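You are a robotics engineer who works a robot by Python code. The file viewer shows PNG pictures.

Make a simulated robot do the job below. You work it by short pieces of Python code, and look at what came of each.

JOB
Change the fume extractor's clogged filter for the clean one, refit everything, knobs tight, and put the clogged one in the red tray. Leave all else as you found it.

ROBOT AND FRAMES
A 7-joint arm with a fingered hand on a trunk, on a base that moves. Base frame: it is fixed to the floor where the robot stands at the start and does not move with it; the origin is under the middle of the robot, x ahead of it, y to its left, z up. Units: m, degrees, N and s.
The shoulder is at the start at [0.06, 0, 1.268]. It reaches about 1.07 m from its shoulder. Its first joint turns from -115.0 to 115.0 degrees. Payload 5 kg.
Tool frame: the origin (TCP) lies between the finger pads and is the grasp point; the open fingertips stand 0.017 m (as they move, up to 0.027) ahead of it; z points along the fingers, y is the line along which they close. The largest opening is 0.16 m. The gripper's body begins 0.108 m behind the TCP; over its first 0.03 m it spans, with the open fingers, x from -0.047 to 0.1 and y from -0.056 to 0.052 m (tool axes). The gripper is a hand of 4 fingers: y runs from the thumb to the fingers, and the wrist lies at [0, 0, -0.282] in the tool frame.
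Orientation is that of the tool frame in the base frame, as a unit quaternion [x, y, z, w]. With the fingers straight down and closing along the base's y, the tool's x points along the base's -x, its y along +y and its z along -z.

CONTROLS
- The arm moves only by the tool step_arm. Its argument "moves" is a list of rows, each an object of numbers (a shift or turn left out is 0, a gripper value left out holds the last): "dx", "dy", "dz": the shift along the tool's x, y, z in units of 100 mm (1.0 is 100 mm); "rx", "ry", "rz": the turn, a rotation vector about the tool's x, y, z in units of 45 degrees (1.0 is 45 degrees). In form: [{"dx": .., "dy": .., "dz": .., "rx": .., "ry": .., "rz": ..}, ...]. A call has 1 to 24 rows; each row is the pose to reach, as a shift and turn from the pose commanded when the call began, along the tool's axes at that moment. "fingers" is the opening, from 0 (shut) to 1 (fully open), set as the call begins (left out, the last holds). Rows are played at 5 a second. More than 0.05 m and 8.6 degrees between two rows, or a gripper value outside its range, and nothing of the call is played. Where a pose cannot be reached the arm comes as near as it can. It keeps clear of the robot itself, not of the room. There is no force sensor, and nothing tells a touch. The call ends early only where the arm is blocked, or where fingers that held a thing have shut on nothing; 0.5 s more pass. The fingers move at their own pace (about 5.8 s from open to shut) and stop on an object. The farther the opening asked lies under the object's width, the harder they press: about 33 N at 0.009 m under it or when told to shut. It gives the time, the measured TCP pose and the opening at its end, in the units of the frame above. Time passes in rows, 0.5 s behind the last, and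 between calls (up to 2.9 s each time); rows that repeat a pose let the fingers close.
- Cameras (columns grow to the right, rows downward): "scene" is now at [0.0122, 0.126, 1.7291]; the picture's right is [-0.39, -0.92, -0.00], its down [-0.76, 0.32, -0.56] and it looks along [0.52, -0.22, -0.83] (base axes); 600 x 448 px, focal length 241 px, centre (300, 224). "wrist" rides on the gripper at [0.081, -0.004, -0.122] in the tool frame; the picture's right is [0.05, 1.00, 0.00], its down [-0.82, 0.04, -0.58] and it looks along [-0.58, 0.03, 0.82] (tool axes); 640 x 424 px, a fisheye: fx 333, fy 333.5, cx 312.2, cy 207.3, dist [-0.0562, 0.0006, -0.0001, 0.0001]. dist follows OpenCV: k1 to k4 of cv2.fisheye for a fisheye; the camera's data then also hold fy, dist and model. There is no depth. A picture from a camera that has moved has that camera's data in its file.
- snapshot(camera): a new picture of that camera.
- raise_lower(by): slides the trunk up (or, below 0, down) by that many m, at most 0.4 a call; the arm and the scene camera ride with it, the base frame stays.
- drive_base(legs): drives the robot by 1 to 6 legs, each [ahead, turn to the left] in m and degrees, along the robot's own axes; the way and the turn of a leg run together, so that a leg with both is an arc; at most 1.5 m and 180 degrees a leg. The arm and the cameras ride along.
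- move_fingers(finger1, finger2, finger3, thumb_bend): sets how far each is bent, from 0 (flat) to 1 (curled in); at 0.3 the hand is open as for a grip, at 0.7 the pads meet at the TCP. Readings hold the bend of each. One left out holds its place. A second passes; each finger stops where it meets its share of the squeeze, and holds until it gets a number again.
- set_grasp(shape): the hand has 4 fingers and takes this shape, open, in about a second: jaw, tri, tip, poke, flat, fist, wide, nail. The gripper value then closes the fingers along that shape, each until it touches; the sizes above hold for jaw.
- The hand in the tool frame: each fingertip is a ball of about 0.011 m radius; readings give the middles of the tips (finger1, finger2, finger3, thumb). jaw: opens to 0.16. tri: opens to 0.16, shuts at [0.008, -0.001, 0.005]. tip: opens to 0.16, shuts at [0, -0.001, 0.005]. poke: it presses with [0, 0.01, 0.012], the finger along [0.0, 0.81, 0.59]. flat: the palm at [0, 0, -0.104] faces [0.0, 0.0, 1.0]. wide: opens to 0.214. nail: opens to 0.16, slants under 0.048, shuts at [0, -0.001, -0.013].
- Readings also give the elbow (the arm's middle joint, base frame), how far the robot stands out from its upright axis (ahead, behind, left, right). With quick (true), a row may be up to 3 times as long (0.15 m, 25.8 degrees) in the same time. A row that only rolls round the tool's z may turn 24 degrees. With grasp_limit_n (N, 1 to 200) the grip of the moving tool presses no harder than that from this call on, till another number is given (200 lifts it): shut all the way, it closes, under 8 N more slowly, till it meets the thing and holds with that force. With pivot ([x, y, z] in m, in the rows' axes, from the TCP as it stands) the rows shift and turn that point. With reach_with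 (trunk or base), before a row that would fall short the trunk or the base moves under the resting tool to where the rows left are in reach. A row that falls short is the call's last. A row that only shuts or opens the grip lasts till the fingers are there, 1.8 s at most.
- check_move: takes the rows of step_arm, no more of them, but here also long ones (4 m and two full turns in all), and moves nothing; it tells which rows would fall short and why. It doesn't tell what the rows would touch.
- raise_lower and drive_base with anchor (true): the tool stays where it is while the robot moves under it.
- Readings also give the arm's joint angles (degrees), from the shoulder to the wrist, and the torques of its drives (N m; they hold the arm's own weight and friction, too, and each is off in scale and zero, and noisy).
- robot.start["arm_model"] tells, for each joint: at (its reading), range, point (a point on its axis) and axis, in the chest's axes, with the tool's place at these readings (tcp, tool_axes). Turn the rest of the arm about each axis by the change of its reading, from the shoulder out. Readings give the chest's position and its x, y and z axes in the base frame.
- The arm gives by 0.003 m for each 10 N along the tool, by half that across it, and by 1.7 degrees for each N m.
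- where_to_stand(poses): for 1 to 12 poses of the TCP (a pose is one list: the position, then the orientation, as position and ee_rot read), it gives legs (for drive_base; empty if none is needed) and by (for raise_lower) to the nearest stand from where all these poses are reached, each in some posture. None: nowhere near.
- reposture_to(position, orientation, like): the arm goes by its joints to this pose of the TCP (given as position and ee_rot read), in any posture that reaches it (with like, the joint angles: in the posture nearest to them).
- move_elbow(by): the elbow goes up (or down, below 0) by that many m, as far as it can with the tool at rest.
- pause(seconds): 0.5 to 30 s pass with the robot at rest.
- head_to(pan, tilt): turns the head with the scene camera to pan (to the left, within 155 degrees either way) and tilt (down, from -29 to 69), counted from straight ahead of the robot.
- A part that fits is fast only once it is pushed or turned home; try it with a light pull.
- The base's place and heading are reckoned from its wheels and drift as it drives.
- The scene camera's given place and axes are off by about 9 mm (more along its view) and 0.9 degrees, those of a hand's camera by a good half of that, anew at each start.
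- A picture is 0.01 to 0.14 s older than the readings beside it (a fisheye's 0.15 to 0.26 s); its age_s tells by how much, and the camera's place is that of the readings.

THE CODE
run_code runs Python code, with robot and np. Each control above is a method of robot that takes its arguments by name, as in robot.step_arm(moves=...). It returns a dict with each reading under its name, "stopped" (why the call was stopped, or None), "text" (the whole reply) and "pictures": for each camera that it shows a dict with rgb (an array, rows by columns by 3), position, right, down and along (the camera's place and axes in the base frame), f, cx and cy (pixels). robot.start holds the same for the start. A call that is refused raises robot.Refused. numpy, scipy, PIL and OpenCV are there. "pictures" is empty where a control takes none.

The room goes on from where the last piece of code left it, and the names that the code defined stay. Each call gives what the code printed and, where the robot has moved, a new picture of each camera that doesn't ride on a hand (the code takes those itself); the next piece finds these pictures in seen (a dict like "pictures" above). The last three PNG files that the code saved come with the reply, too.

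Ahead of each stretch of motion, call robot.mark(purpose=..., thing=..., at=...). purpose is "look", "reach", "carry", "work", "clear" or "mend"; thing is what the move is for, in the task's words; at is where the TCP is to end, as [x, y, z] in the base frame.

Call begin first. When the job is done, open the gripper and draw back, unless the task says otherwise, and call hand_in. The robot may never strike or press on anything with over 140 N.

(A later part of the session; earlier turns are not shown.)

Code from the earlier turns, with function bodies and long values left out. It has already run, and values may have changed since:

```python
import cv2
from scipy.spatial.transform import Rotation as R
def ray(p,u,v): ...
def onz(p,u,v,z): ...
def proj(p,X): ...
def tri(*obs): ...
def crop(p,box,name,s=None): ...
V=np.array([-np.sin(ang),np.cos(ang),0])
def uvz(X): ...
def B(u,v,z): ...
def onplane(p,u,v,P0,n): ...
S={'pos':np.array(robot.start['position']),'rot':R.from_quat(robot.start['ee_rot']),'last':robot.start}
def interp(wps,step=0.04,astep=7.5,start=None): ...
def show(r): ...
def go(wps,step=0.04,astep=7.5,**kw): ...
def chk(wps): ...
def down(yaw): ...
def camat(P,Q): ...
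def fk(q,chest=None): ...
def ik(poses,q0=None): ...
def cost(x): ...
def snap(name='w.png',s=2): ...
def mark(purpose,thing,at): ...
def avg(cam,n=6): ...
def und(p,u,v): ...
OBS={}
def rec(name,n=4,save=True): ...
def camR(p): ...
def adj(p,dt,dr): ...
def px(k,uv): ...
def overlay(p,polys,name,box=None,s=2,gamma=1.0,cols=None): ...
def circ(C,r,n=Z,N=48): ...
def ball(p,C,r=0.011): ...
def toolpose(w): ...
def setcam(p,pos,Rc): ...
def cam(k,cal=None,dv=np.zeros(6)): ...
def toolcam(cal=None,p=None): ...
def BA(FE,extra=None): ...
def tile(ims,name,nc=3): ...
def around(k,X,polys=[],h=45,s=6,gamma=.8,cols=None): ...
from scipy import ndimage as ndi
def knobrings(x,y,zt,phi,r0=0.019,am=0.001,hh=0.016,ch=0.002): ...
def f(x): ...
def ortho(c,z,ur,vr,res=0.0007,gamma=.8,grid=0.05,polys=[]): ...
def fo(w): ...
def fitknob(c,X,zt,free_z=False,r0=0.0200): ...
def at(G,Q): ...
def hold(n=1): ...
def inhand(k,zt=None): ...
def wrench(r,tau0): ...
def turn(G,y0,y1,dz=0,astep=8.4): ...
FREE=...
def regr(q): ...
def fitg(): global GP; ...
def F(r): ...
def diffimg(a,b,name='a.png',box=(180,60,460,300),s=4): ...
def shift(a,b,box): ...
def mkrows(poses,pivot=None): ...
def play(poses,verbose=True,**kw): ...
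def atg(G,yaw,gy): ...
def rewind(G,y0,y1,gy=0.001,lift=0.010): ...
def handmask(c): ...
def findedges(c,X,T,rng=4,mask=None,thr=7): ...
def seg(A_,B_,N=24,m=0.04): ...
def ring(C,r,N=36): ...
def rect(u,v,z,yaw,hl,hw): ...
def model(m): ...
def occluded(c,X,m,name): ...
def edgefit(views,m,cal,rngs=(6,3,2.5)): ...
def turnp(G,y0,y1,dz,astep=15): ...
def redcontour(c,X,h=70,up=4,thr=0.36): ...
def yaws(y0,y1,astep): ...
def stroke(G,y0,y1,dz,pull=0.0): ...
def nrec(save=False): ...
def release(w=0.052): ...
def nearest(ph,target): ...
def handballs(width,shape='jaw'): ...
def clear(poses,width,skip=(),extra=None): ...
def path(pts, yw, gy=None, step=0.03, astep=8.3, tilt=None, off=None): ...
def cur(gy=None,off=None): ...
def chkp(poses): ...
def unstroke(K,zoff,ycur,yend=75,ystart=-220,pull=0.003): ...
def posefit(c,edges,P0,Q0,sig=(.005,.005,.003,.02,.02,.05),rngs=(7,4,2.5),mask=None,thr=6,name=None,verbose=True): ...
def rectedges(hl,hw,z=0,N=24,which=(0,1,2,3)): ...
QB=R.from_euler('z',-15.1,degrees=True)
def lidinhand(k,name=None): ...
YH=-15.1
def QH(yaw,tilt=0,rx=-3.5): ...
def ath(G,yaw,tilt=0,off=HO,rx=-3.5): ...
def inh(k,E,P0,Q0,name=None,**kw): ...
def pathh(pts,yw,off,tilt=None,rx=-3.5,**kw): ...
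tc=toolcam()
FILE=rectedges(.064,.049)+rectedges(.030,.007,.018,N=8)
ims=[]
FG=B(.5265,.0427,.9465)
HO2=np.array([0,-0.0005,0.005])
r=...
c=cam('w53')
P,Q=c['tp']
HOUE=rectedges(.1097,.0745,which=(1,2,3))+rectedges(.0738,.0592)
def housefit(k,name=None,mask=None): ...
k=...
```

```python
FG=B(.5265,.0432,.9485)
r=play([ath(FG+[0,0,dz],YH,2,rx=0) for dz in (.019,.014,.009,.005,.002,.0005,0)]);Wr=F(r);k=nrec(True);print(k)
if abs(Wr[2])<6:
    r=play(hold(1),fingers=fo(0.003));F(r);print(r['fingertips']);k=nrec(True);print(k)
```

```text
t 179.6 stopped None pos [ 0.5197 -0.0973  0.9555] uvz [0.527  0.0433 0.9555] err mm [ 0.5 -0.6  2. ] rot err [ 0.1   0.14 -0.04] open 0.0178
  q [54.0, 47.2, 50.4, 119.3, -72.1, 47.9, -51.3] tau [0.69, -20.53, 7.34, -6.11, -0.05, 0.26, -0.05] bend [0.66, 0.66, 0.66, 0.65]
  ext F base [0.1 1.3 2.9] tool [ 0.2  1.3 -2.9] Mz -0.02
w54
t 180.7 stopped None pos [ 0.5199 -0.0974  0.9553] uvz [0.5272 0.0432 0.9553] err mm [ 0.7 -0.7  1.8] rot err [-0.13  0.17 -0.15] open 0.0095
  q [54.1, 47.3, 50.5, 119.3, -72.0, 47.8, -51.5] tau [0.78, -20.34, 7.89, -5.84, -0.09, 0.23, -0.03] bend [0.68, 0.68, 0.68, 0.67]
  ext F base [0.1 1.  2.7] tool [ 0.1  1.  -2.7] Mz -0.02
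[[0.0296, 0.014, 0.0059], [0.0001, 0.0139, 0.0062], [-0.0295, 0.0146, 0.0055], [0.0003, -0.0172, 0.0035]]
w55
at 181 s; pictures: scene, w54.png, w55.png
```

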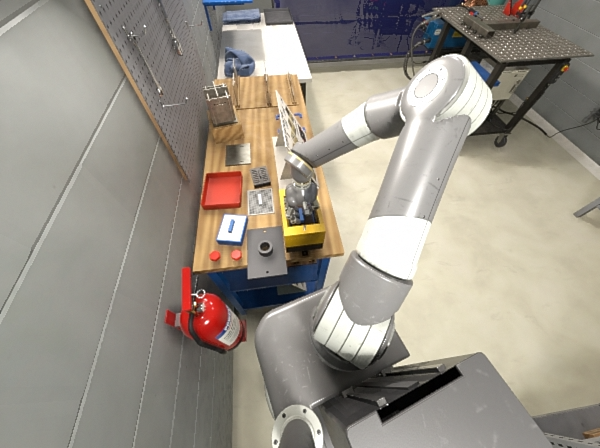

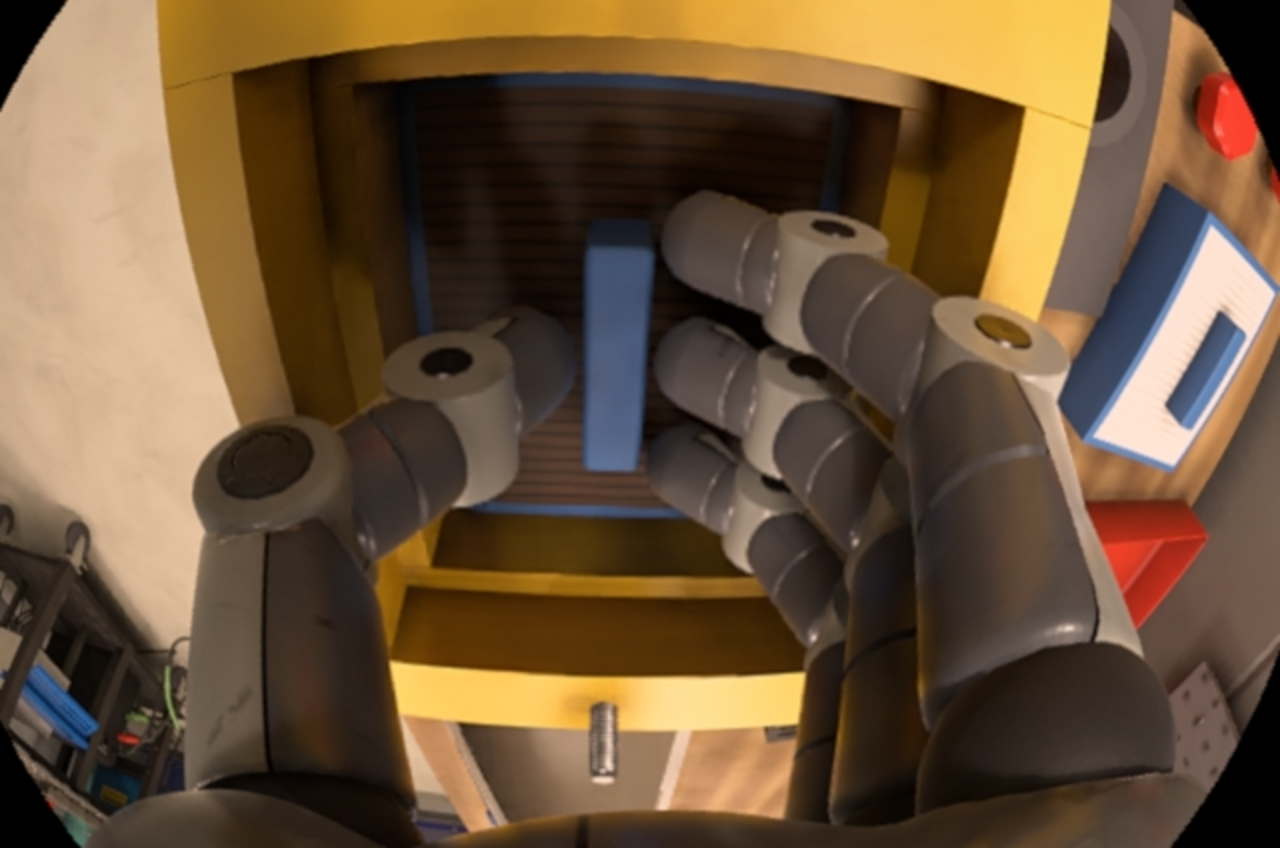

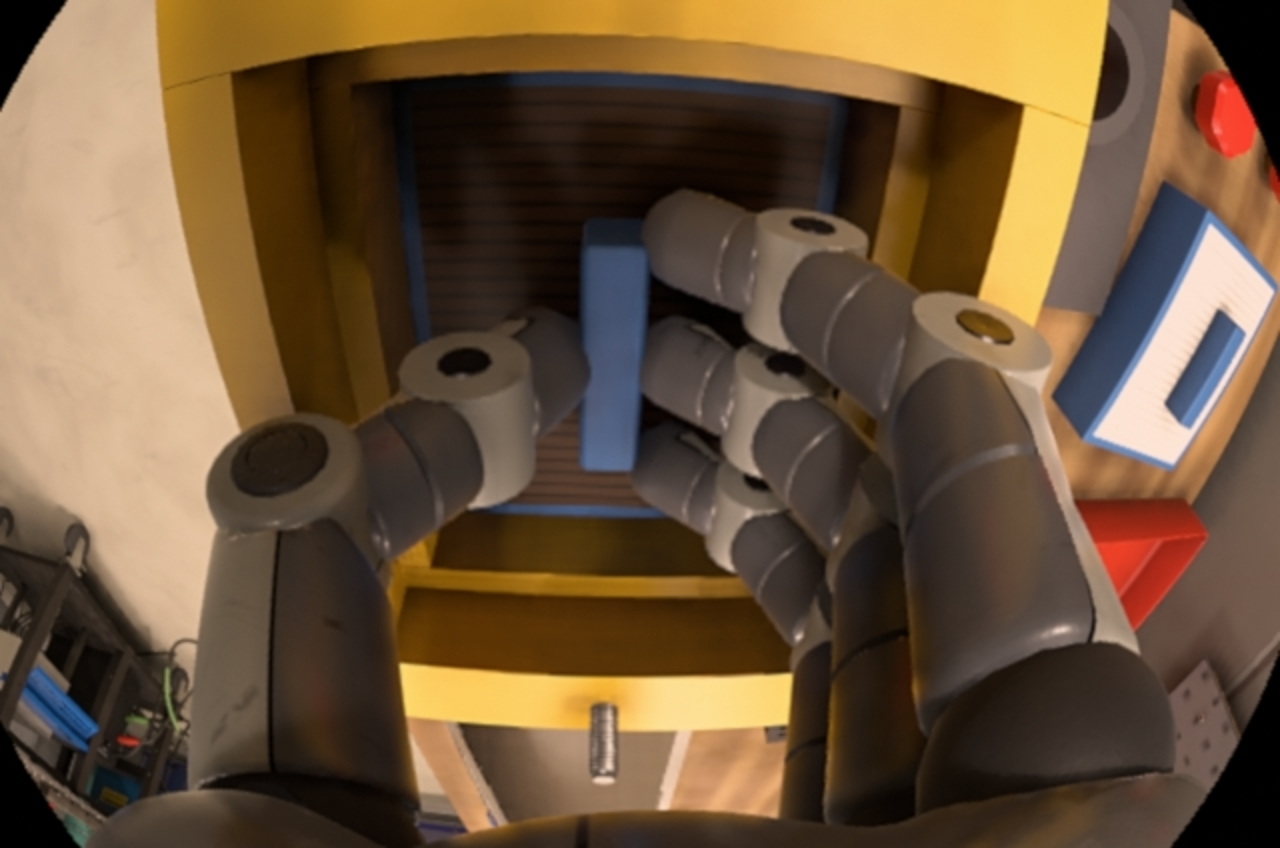

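```python
FILE=rectedges(.0648,.0498)+rectedges(.030,.00625,.018,N=8)
FH=inh('w55',FILE,[0,-.001,.0195],QH(YH,2,0).inv()*QB,thr=3);P,Q=cam('w55')['tp'];print('seated',uvz(P+Q.apply(FH[0])),(Q*FH[1]).as_euler('zyx',degrees=True))
TP=B(.765,.372,.888);mark('carry','clogged filter',TP+[0,0,.02])
r=play([ath(FG+[0,0,dz],YH,2,rx=0) for dz in (.003,.006,.010,.015)]);Wr=F(r);k=nrec();FH=inh(k,FILE,FH[0],FH[1],thr=3)
if Wr[2]>-7 and FH[0][2]<.024:
    r=play([ath(FG+[0,0,dz],YH,2,rx=0) for dz in (.02,.027,.035,.044,.054,.065,.078,.092,.107,.12,.128,.131)]);F(r)
k=nrec(True);print(k);FH=inh(k,FILE,FH[0],FH[1],thr=3)
```

```text
fit n 59 inl 53 med 0.16 P [-0.0013 -0.0009  0.0207] dRot [0.53 0.33 0.44]
seated [0.5292 0.0424 0.9348] [-14.5386   0.2698   0.7448]
t 181.8 stopped None pos [ 0.5207 -0.0961  0.968 ] uvz [0.5276 0.0447 0.968 ] err mm [ 1.5  0.6 -0.5] rot err [ 0.07 -0.09 -0.27] open 0.0094
  q [54.9, 45.7, 51.8, 119.8, -70.6, 48.6, -52.7] tau [0.33, -22.23, 9.29, -6.9, 0.2, 0.22, -0.05] bend [0.68, 0.68, 0.68, 0.67]
  ext F base [ 0.9  0.1 -4.3] tool [-0.7  0.3  4.3] Mz -0.03
fit n 62 inl 56 med 0.21 P [-0.0009 -0.0007  0.0202] dRot [-0.56 -0.21 -0.17]
t 184.7 stopped None pos [ 0.5194 -0.0959  1.0842] uvz [0.5263 0.0446 1.0842] err mm [ 0.2  0.8 -0.3] rot err [ 0.08  0.02 -0.15] open 0.0094
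  q [64.9, 35.0, 65.2, 118.0, -58.4, 60.6, -67.7] tau [0.42, -17.8, 8.88, -10.1, 0.1, 0.16, -0.07] bend [0.68, 0.68, 0.68, 0.67]
  ext F base [ 0.5  0.2 -4.2] tool [-0.3  0.3  4.2] Mz -0.05
w57
fit n 59 inl 54 med 0.3 P [ 0.0004 -0.0008  0.0214] dRot [-0.2   1.72 -0.06]
at 185 s; pictures: scene, w57.png
```

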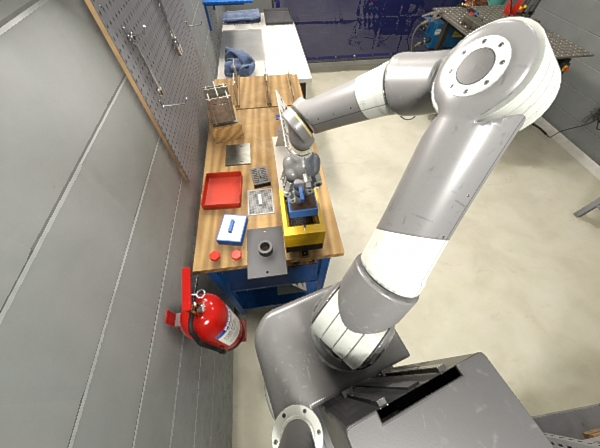

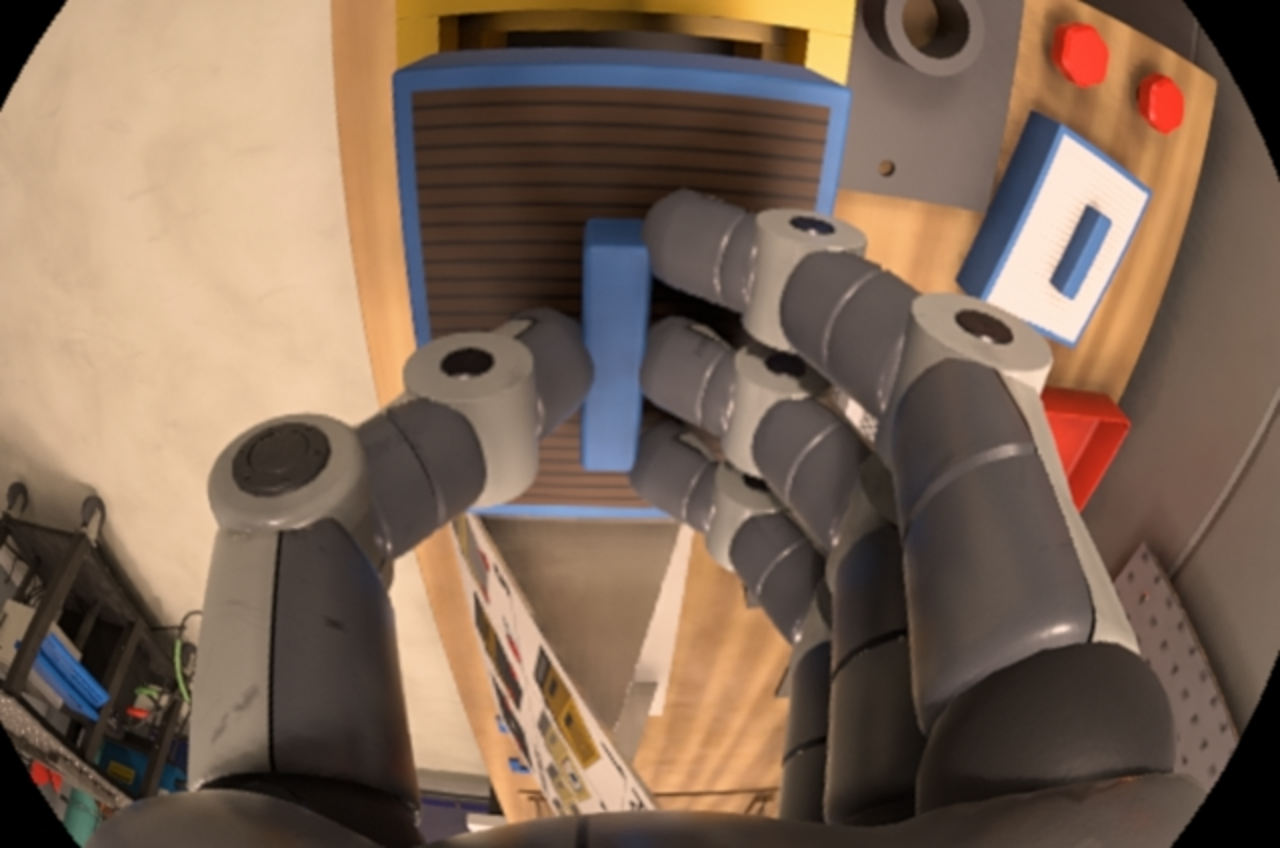

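```python
sc=cam('s57')
for uv in [(163,104),(130,35),(160,93),(186,181),(176,45)]: print(uv,uvz(onplane(sc,*uv,B(0,.50,0),V)))
def trayp(u0,u1,v0,v1,z,yaw=0): return rect((u0+u1)/2,(v0+v1)/2,z,yaw,(u1-u0)/2,(v1-v0)/2)
def dens(L): return np.vstack([np.linspace(L[i],L[i+1],12) for i in range(len(L)-1)])
pl=[dens(trayp(.675,.875,.295,.465,.885,-.03)),dens(rect(.765,.372,.852,0,.065,.05))]
tile([around(k,B(.775,.38,.87),pl,h=h,s=s_) for k,h,s_ in (('s57',40,10),('w2',80,5),('w3',80,5),('w28',80,5))],'a.png',2)
```

```text
(163, 104) [0.8667 0.5    1.239 ]
(130, 35) [0.8676 0.5    1.444 ]
(160, 93) [0.8847 0.5    1.2688]
(186, 181) [0.7358 0.5    0.9812]
(176, 45) [1.2722 0.5    1.2735]
at 185 s; pictures: a.png
```

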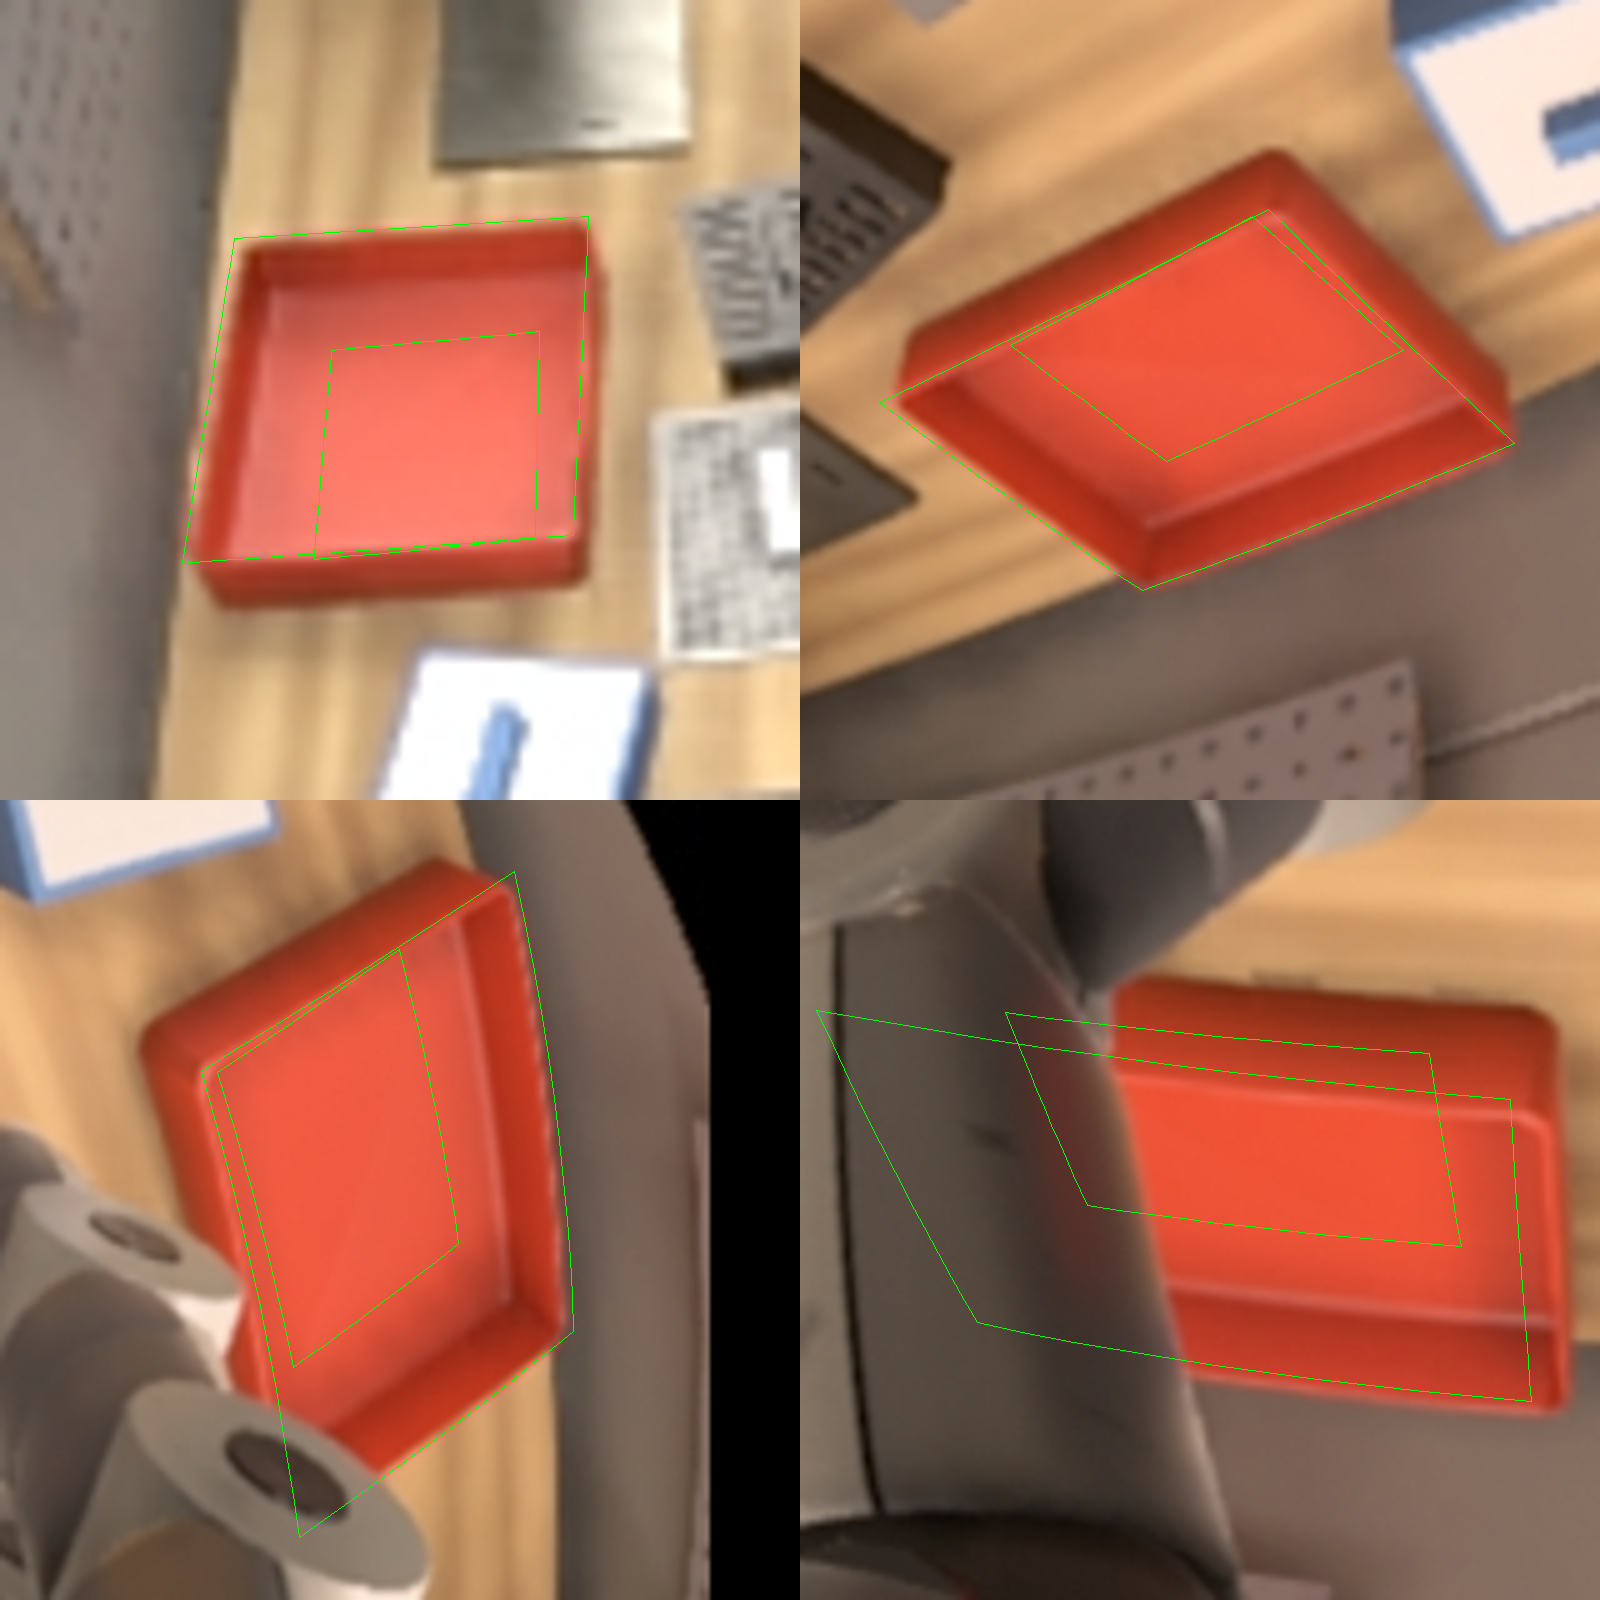

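```python
FO=np.array([-0.0008,-0.0008,0.0207]);TP=B(.76,.368,.890)
ps=pathh([cur(off=FO),B(.58,.15,1.06),B(.68,.27,1.0),B(.75,.358,.955),TP+[0,0,.042]],[YH,YH,-16,-16.5,-16.5],FO,tilt=[2,2,3,3,2.5],rx=0,step=.025)
ps2=[ath(TP+[0,0,dz],-16.5,2.5,off=FO,rx=0) for dz in (.038,.030,.021,.013,.007,.003,.001,0)]
print(len(ps),clear(ps+ps2,.012))
if chkp(ps+ps2):
    mark('carry','clogged filter',TP+[0,0,.02]);r=play(ps);F(r);k=nrec(True);print(k,r['chest position'])
```

```text
20 {'wall': 0.064, 'trayN': 0.035, 'trayF': 0.038}
every row is in reach
t 189.3 stopped None pos [0.8292 0.1548 0.9527] uvz [0.759  0.3681 0.9527] err mm [ 0.4 -0.9  0.1] rot err [ 0.41 -0.22 -0.18] open 0.0096
  q [-2.1, 81.3, 41.5, 29.7, -70.4, 88.7, -77.2] tau [0.47, -38.44, 5.89, -10.11, 0.05, 0.03, 0.0] bend [0.68, 0.68, 0.68, 0.67]
  ext F base [ 0.   0.2 -0.9] tool [0.1 0.2 0.9] Mz 0.01
w58 [0.0005, -0.001, 1.2688]
at 189 s; pictures: scene, w58.png
```

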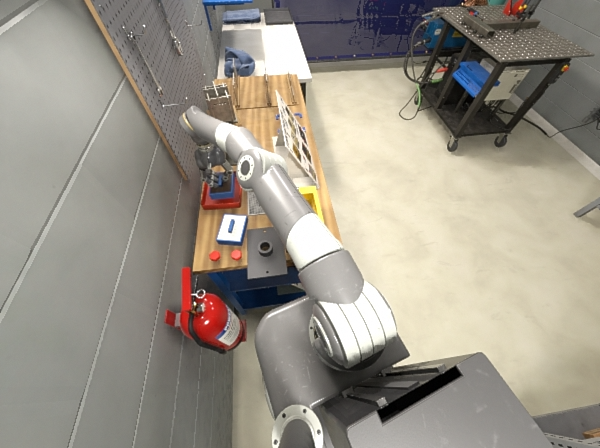

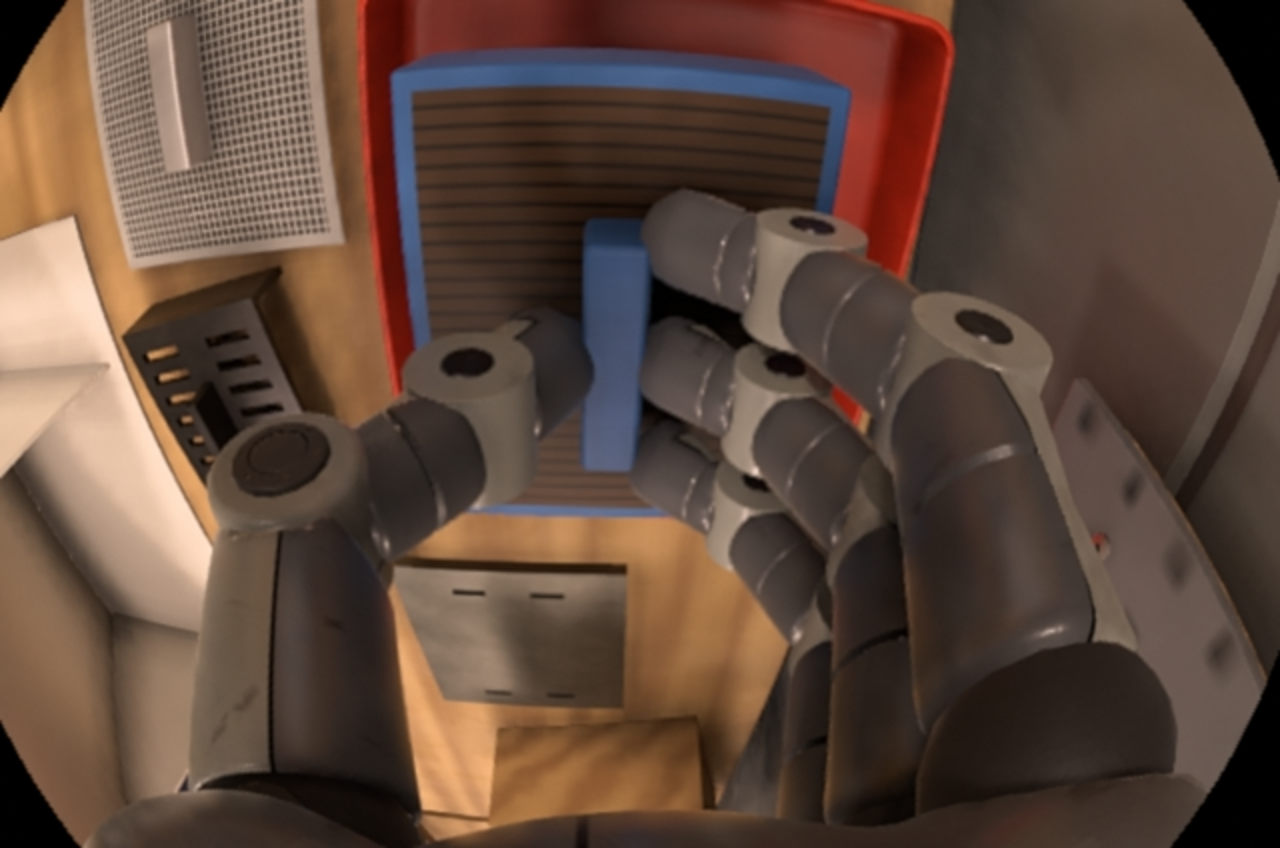

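```python
c=cam('w58');print([uvz(onz(c,u/2,v/2,.885)).round(3).tolist() for u,v in [(366,100),(392,350),(935,40),(830,0)]])
r=play(ps2);F(r);k=nrec(True);print(k,r['chest position']);FH=inh(k,FILE,FO,QH(YH,2,0).inv()*QB,thr=3)
```

```text
[[0.708, 0.293, 0.885], [0.796, 0.29, 0.885], [0.681, 0.46, 0.885], [0.675, 0.426, 0.885]]
t 191.2 stopped None pos [0.8292 0.1537 0.9101] uvz [0.7593 0.3671 0.9101] err mm [ 0.4 -2.  -0.5] rot err [ 0.21 -0.08  0.06] open 0.0097
  q [-3.2, 85.6, 40.9, 26.3, -69.6, 86.3, -77.4] tau [-0.08, -36.48, 5.17, -9.4, 0.16, 0.21, -0.02] bend [0.68, 0.68, 0.68, 0.67]
  ext F base [ 0.5 -0.   1.3] tool [-0.6  0.1 -1.3] Mz -0.01
w59 [0.0003, -0.001, 1.2689]
fit n 61 inl 58 med 0.03 P [ 0.0005 -0.0007  0.0191] dRot [-0.19 -0.15  0.2 ]
at 191 s; pictures: scene, w59.png
```

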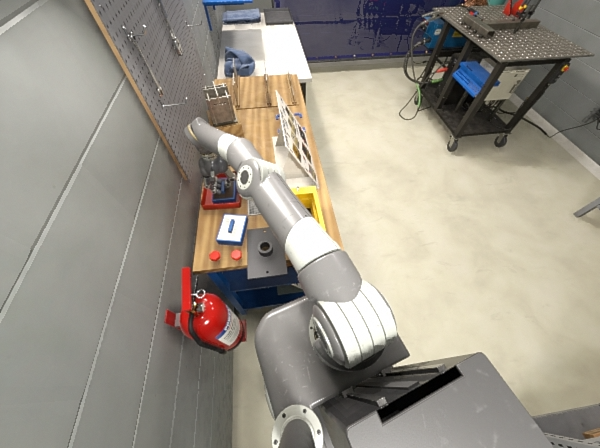

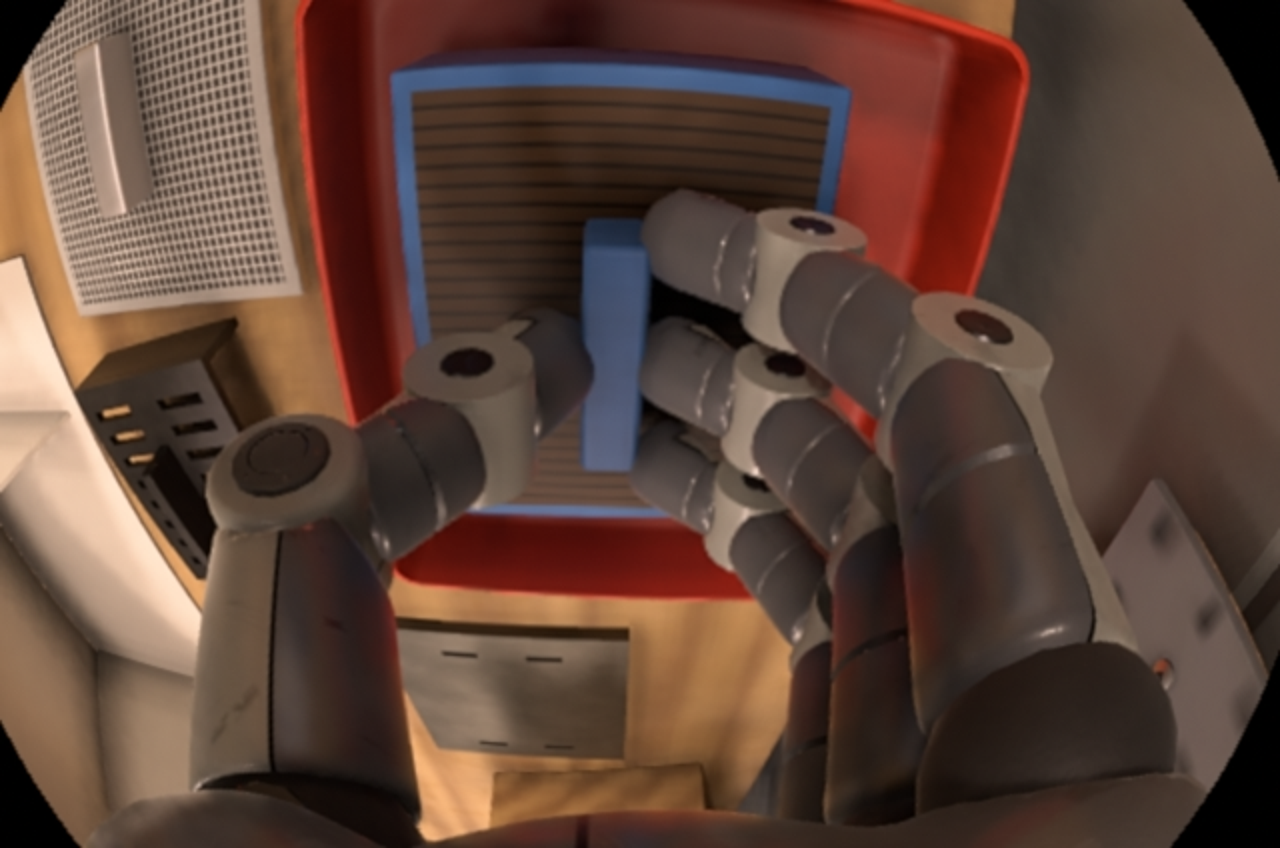

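```python
r=play([ath(TP+[0,0,-.0015],-16.5,2.5,off=FO,rx=0)]);F(r)
mark('clear','clogged filter',TP+[0,0,.07])
r=release(.032);k=nrec();FH=inh(k,FILE,FO,QH(YH,2,0).inv()*QB,thr=3);P,Q=cam(k)['tp'];print(uvz(P+Q.apply(FH[0])))
CF=B(.5455,.3275,.8855);YC=-27.5;c0=cur(off=HO2)
ps=pathh([c0,c0+[-.002,0,.032],B(.66,.35,.965),CF+[0,0,.052]],[-16.5,-16.5,-22,YC],HO2,tilt=[2.5,2.5,1.5,0],rx=0,step=.025)
print(len(ps),clear(ps,.032))
if chkp(ps):
    mark('reach','clean filter',CF+[0,0,.019]);r=play(ps);FREE.append((r['joint angles'],r['joint torques']));fitg();k=nrec(True);print(k)
    FIL2=FILE+rectedges(.0600,.0450)
    CH=posefit(cam(k),FIL2,CF,R.from_euler('z',YC,degrees=True),sig=(.003,.003,.002,.005,.005,.03),mask=handmask(OBS[k]),name='a.png',rngs=(3,2));print(uvz(CH[0]))
```

```text
t 191.5 stopped None pos [0.8292 0.1534 0.9096] uvz [0.7593 0.3668 0.9096] err mm [ 0.4 -2.3  0.5] rot err [-0.12  0.08  0.07] open 0.0097
  q [-3.2, 85.8, 41.0, 25.8, -69.4, 86.5, -77.8] tau [-0.35, -35.98, 5.39, -9.33, 0.22, 0.24, -0.06] bend [0.68, 0.68, 0.68, 0.67]
  ext F base [ 0.6 -0.3  1.6] tool [-0.7 -0.1 -1.6] Mz -0.04
fit n 88 inl 85 med 0.23 P [-0.     -0.0007  0.0198] dRot [-0.12  0.62 -0.41]
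[0.7587 0.3671 0.8898]
13 {'clean': 0.036, 'wall': 0.062, 'trayN': 0.038, 'trayF': 0.035}
every row is in reach
t 195.9 stopped None pos [0.6145 0.1718 0.94  ] uvz [0.5474 0.3279 0.94  ] err mm [ 1.7 -0.6 -2.5] rot err [-0.17 -0.2  -0.21] open 0.0326
  q [17.4, 59.0, 49.2, 96.1, -71.8, 61.1, -24.3] tau [0.35, -26.45, 10.65, -7.47, 0.15, 0.21, -0.03] bend [0.62, 0.62, 0.62, 0.62]
grav res [0.3844 0.555  0.26   0.3098 0.0508 0.0631 0.0327]
w61
fit n 141 inl 121 med 0.28 P [0.6117 0.1714 0.884 ] dRot [0.12 0.34 0.13]
[0.5448 0.3267 0.884 ]
at 196 s; pictures: scene, w61.png, a.png
```

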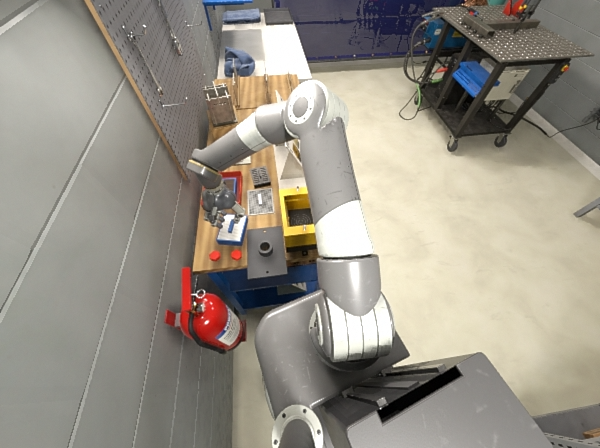

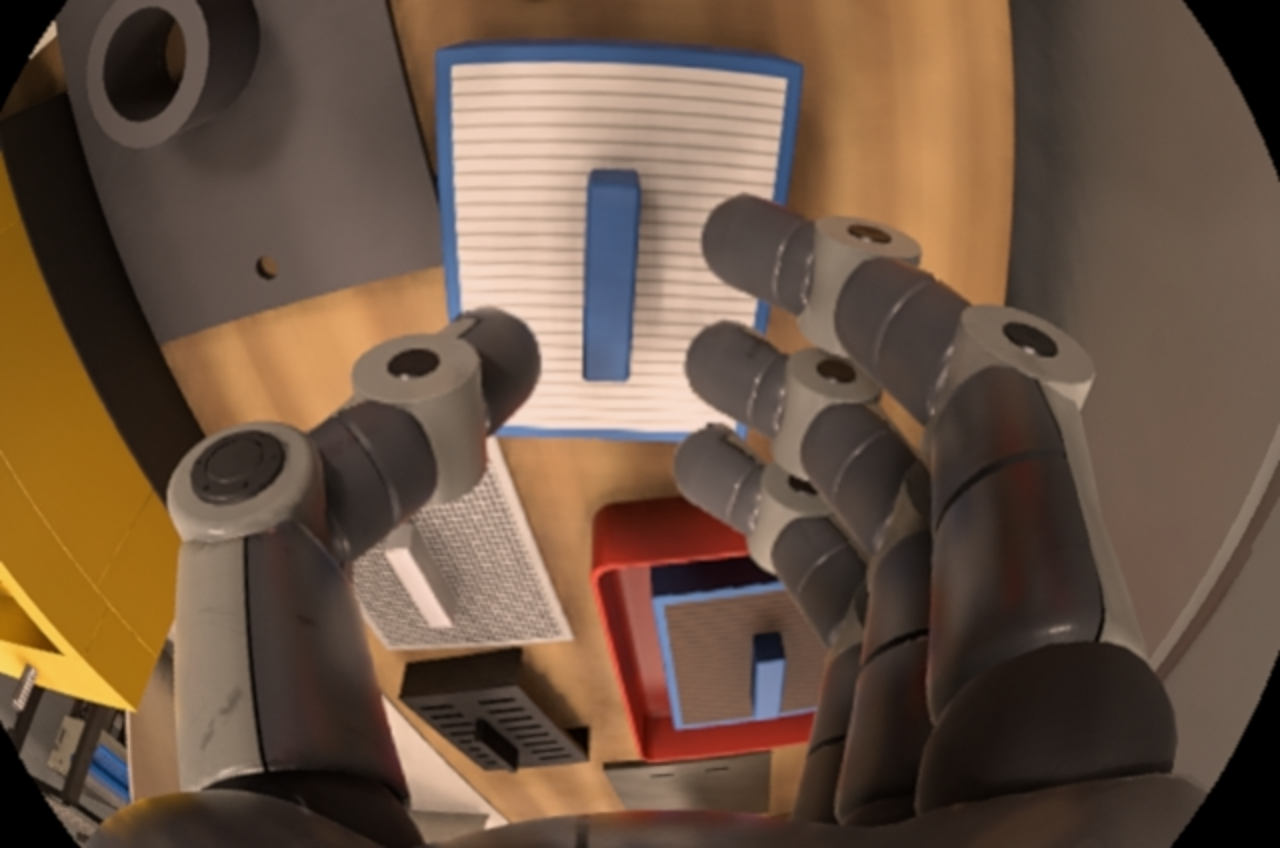

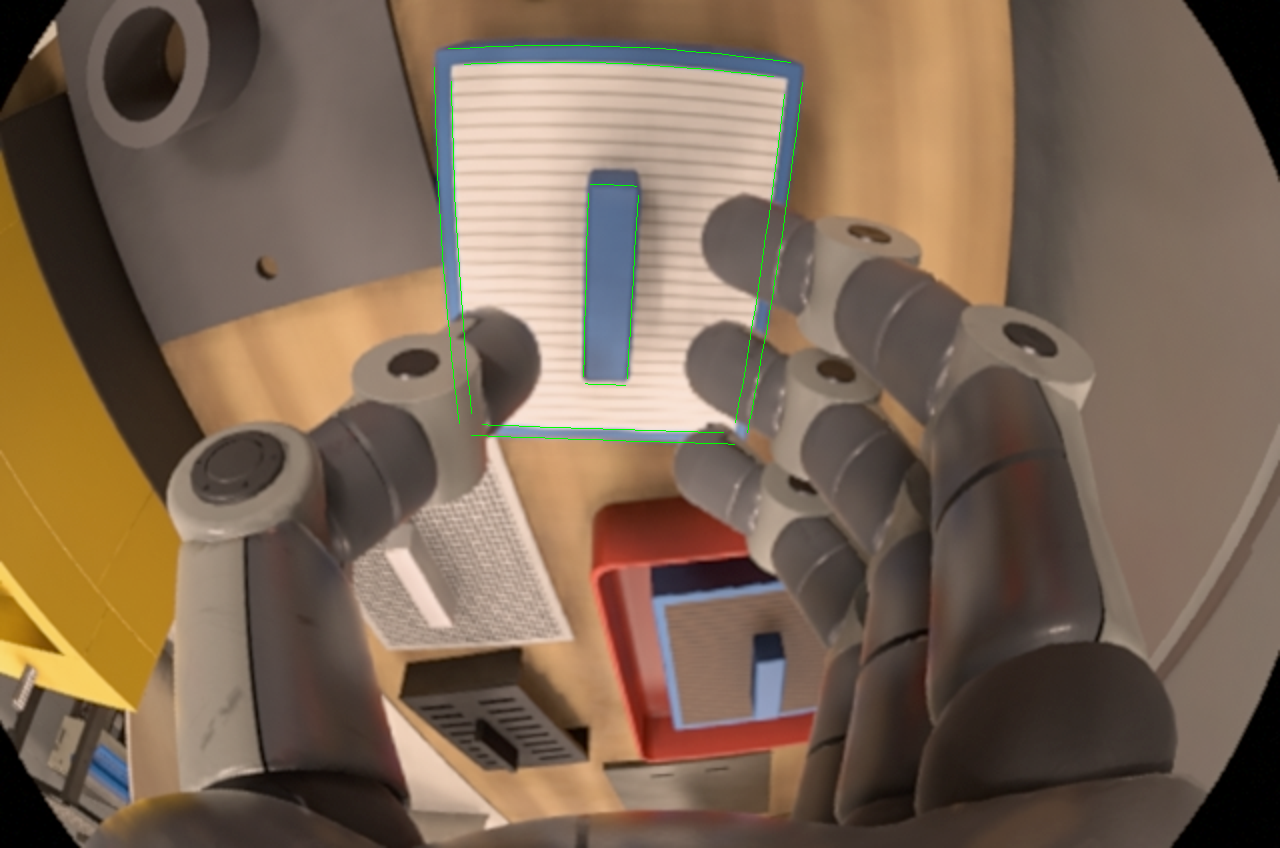

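```python
CG=B(.5442,.3272,.9015)
r=play(pathh([cur(off=HO2),CG],[YC,-27.4],HO2,rx=0,step=.011),fingers=fo(.024));F(r);k=nrec();Q00=QH(YH,0,0).inv()*QB
FH=inh(k,FIL2,[0,-.0005,.0205],Q00,rngs=(4,2))
assert abs(FH[0][0])<.0025 and abs(FH[0][1])<.003 and .017<FH[0][2]<.0225
r=play(hold(1),fingers=fo(0.003));F(r);print(r['fingertips']);k=nrec();FH=inh(k,FIL2,FH[0],Q00,rngs=(4,2))
mark('carry','clean filter',FG+[0,0,.006])
r=play([ath(CG+[0,0,dz],-27.4,0,HO2,0) for dz in (.003,.009,.018,.03,.04)]);F(r);k=nrec(True);FH=inh(k,FIL2,FH[0],Q00,rngs=(4,2))
around(cam('s61'),B(.527,.043,.96),h=36,s=12).save('a.png')
```

```text
t 197.4 stopped None pos [0.6109 0.1722 0.9064] uvz [0.5438 0.3273 0.9064] err mm [-0.6 -0.2 -0.1] rot err [-0.03 -0.11 -0.11] open 0.0249
  q [15.8, 62.0, 46.7, 95.4, -73.2, 58.0, -22.0] tau [0.46, -27.44, 10.39, -6.29, 0.03, 0.01, -0.01] bend [0.64, 0.64, 0.64, 0.64]
  ext F base [-0.2  0.1  0.4] tool [ 0.2  0.  -0.4] Mz -0.0
fit n 135 inl 117 med 0.27 P [-0.0005 -0.0001  0.0208] dRot [ 0.68  0.29 -0.03]
t 199.0 stopped None pos [0.6108 0.172  0.9064] uvz [0.5438 0.3271 0.9064] err mm [-0.7 -0.4 -0.1] rot err [-0.14 -0.08 -0.11] open 0.0103
  q [15.9, 62.0, 46.7, 95.5, -73.2, 57.8, -21.9] tau [0.78, -27.7, 10.53, -6.28, 0.08, 0.12, -0.02] bend [0.69, 0.69, 0.69, 0.67]
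  ext F base [ 0.3  0.5 -0.7] tool [-0.   0.5  0.7] Mz -0.01
[[0.0294, 0.0125, 0.0058], [-0.0005, 0.0136, 0.0068], [-0.0303, 0.0148, 0.0063], [-0.0003, -0.0184, 0.0027]]
fit n 113 inl 101 med 0.22 P [-0.0005 -0.0014  0.0195] dRot [0.59 0.31 0.44]
t 200.5 stopped None pos [0.6109 0.1731 0.9467] uvz [0.5436 0.3282 0.9467] err mm [-0.6  0.7  0.2] rot err [-0.05 -0.22 -0.11] open 0.0103
  q [17.7, 58.6, 49.7, 96.6, -71.8, 61.4, -24.2] tau [-0.21, -27.14, 10.87, -7.69, 0.18, 0.22, -0.06] bend [0.69, 0.69, 0.69, 0.67]
  ext F base [ 0.1  0.  -1.8] tool [-0.1  0.1  1.8] Mz -0.03
fit n 114 inl 103 med 0.24 P [-0.0005 -0.0018  0.0195] dRot [-1.22  0.14  0.51]
at 200 s; pictures: scene, w64.png, a.png
```

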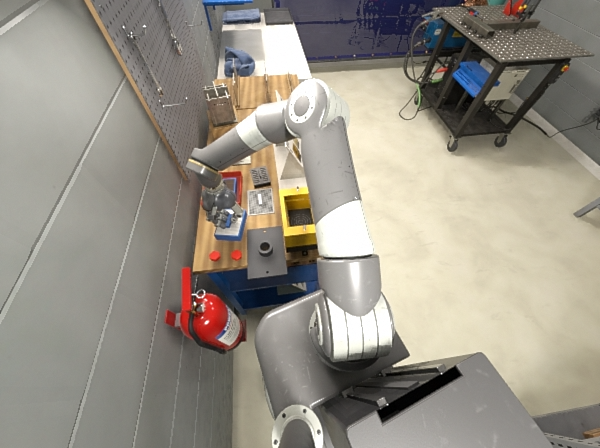

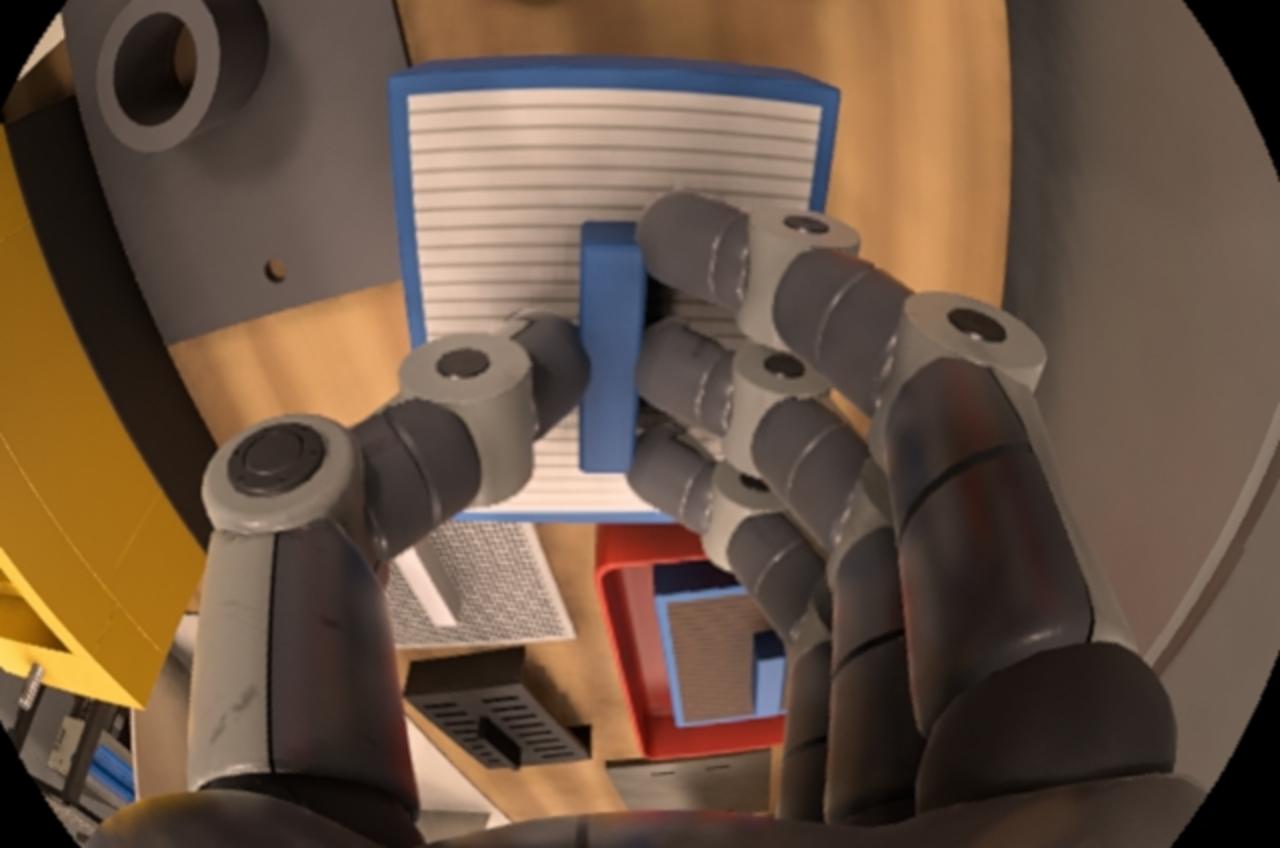

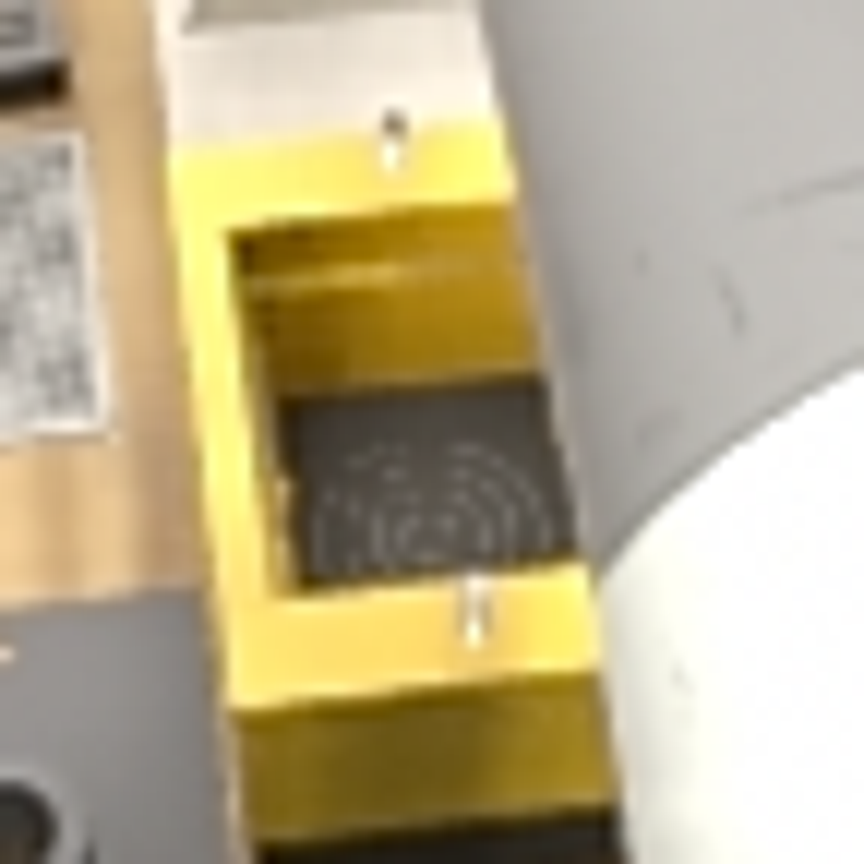

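```python
QHO=R.from_euler('z',-14.8,degrees=True);HC=B(.5265,.0433,0)
def opose(X,Qo,H):
    Q=Qo*H[1].inv();return (np.array(X,float)-Q.apply(H[0]),Q)
def opath(pts,Qo,H,frac=0.75,**kw):
    Q0=S['rot'];Q1=Qo*H[1].inv();rv=(Q0.inv()*Q1).as_rotvec();pp=path(pts,[0]*len(pts),off=np.zeros(3),**kw);out=[]
    for i,(X,_) in enumerate(pp):
        Q=Q0*R.from_rotvec(rv*min(1,(i+1)/(frac*len(pp))));out.append((X-Q.apply(H[0]),Q))
    return out
ps=opath([cur(off=FH[0]),B(.54,.30,.99),B(.532,.21,1.05),B(.527,.10,1.058),HC+[0,0,1.04]],QHO,FH,step=.026)[:-1]
ps+=[opose(HC+[0,0,z],QHO,FH) for z in (1.036,1.028,1.019,1.011,1.006,1.004,1.0035)]
print(len(ps),np.array([uvz(P+Q.apply(FH[0])) for P,Q in ps]).round(3).tolist())
if chkp(ps):
    r=play(ps);F(r);k=nrec(True);print(k)
def objmask(k,H,hl,hw,th):
    tcm=toolcam();X=np.vstack([H[0]+H[1].apply(e[0]) for z in (0,-th) for e in rectedges(hl+.002,hw+.002,z)]);m=np.zeros((424,640),np.uint8)
    cv2.fillConvexPoly(m,cv2.convexHull(proj(tcm,X).round().astype(np.int32)),1);return ndi.binary_dilation(m>0,iterations=2)
def relate(k,H,dims,name=None):
    Ph,Qh=housefit(k,name,objmask(k,H,*dims));P,Q=cam(k)['tp'];Po,Qo=P+Q.apply(H[0]),Q*H[1]
    top=Qh.inv().apply(Po-Ph);bot=Qh.inv().apply(Po+Qo.apply([0,0,-dims[2]])-Ph);rot=np.degrees((Qh.inv()*Qo).as_rotvec())
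    print('housing',uvz(Ph),'obj',uvz(Po),'REL top',top,'bottom',bot,'rot',rot.round(2));return top,bot,rot
FH=inh(k,FIL2,FH[0],Q00,rngs=(4,2));relate(k,FH,(.0648,.0498,.035),'a.png');
```

```text
22 [[0.544, 0.324, 0.936], [0.543, 0.318, 0.954], [0.541, 0.308, 0.978], [0.539, 0.293, 0.999], [0.537, 0.274, 1.017], [0.535, 0.253, 1.032], [0.533, 0.231, 1.044], [0.532, 0.206, 1.051], [0.53, 0.18, 1.054], [0.529, 0.154, 1.056], [0.528, 0.128, 1.057], [0.527, 0.102, 1.058], [0.527, 0.077, 1.054], [0.526, 0.056, 1.046], [0.526, 0.046, 1.041], [0.526, 0.043, 1.036], [0.526, 0.043, 1.028], [0.526, 0.043, 1.019], [0.526, 0.043, 1.011], [0.526, 0.043, 1.006], [0.526, 0.043, 1.004], [0.526, 0.043, 1.004]]
every row is in reach
t 205.0 stopped None pos [ 0.5199 -0.0964  1.0231] uvz [0.5269 0.0442 1.0231] err mm [ 0.8 -0.7  0. ] rot err [0.06 0.05 0.2 ] open 0.0104
  q [61.1, 42.8, 60.1, 117.9, -64.6, 57.4, -61.9] tau [0.51, -20.78, 9.5, -7.39, 0.19, 0.11, -0.02] bend [0.69, 0.69, 0.69, 0.67]
  ext F base [ 0.6  0.1 -2.4] tool [-0.5  0.2  2.4] Mz -0.01
w65
fit n 112 inl 96 med 0.2 P [-0.0005 -0.0019  0.0194] dRot [-1.55  0.29  0.47]
fit n 66 inl 64 med 0.08 P [ 0.5197 -0.0966  0.9872] dRot [0.   0.01 0.32]
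housing [0.5268 0.0439 0.9872] obj [0.5272 0.0424 1.0038] REL top [ 0.0004 -0.0016  0.0166] bottom [ 0.0003 -0.0018 -0.0184] rot [-0.35  0.19 -0.27]
at 205 s; pictures: scene, w65.png, a.png
```

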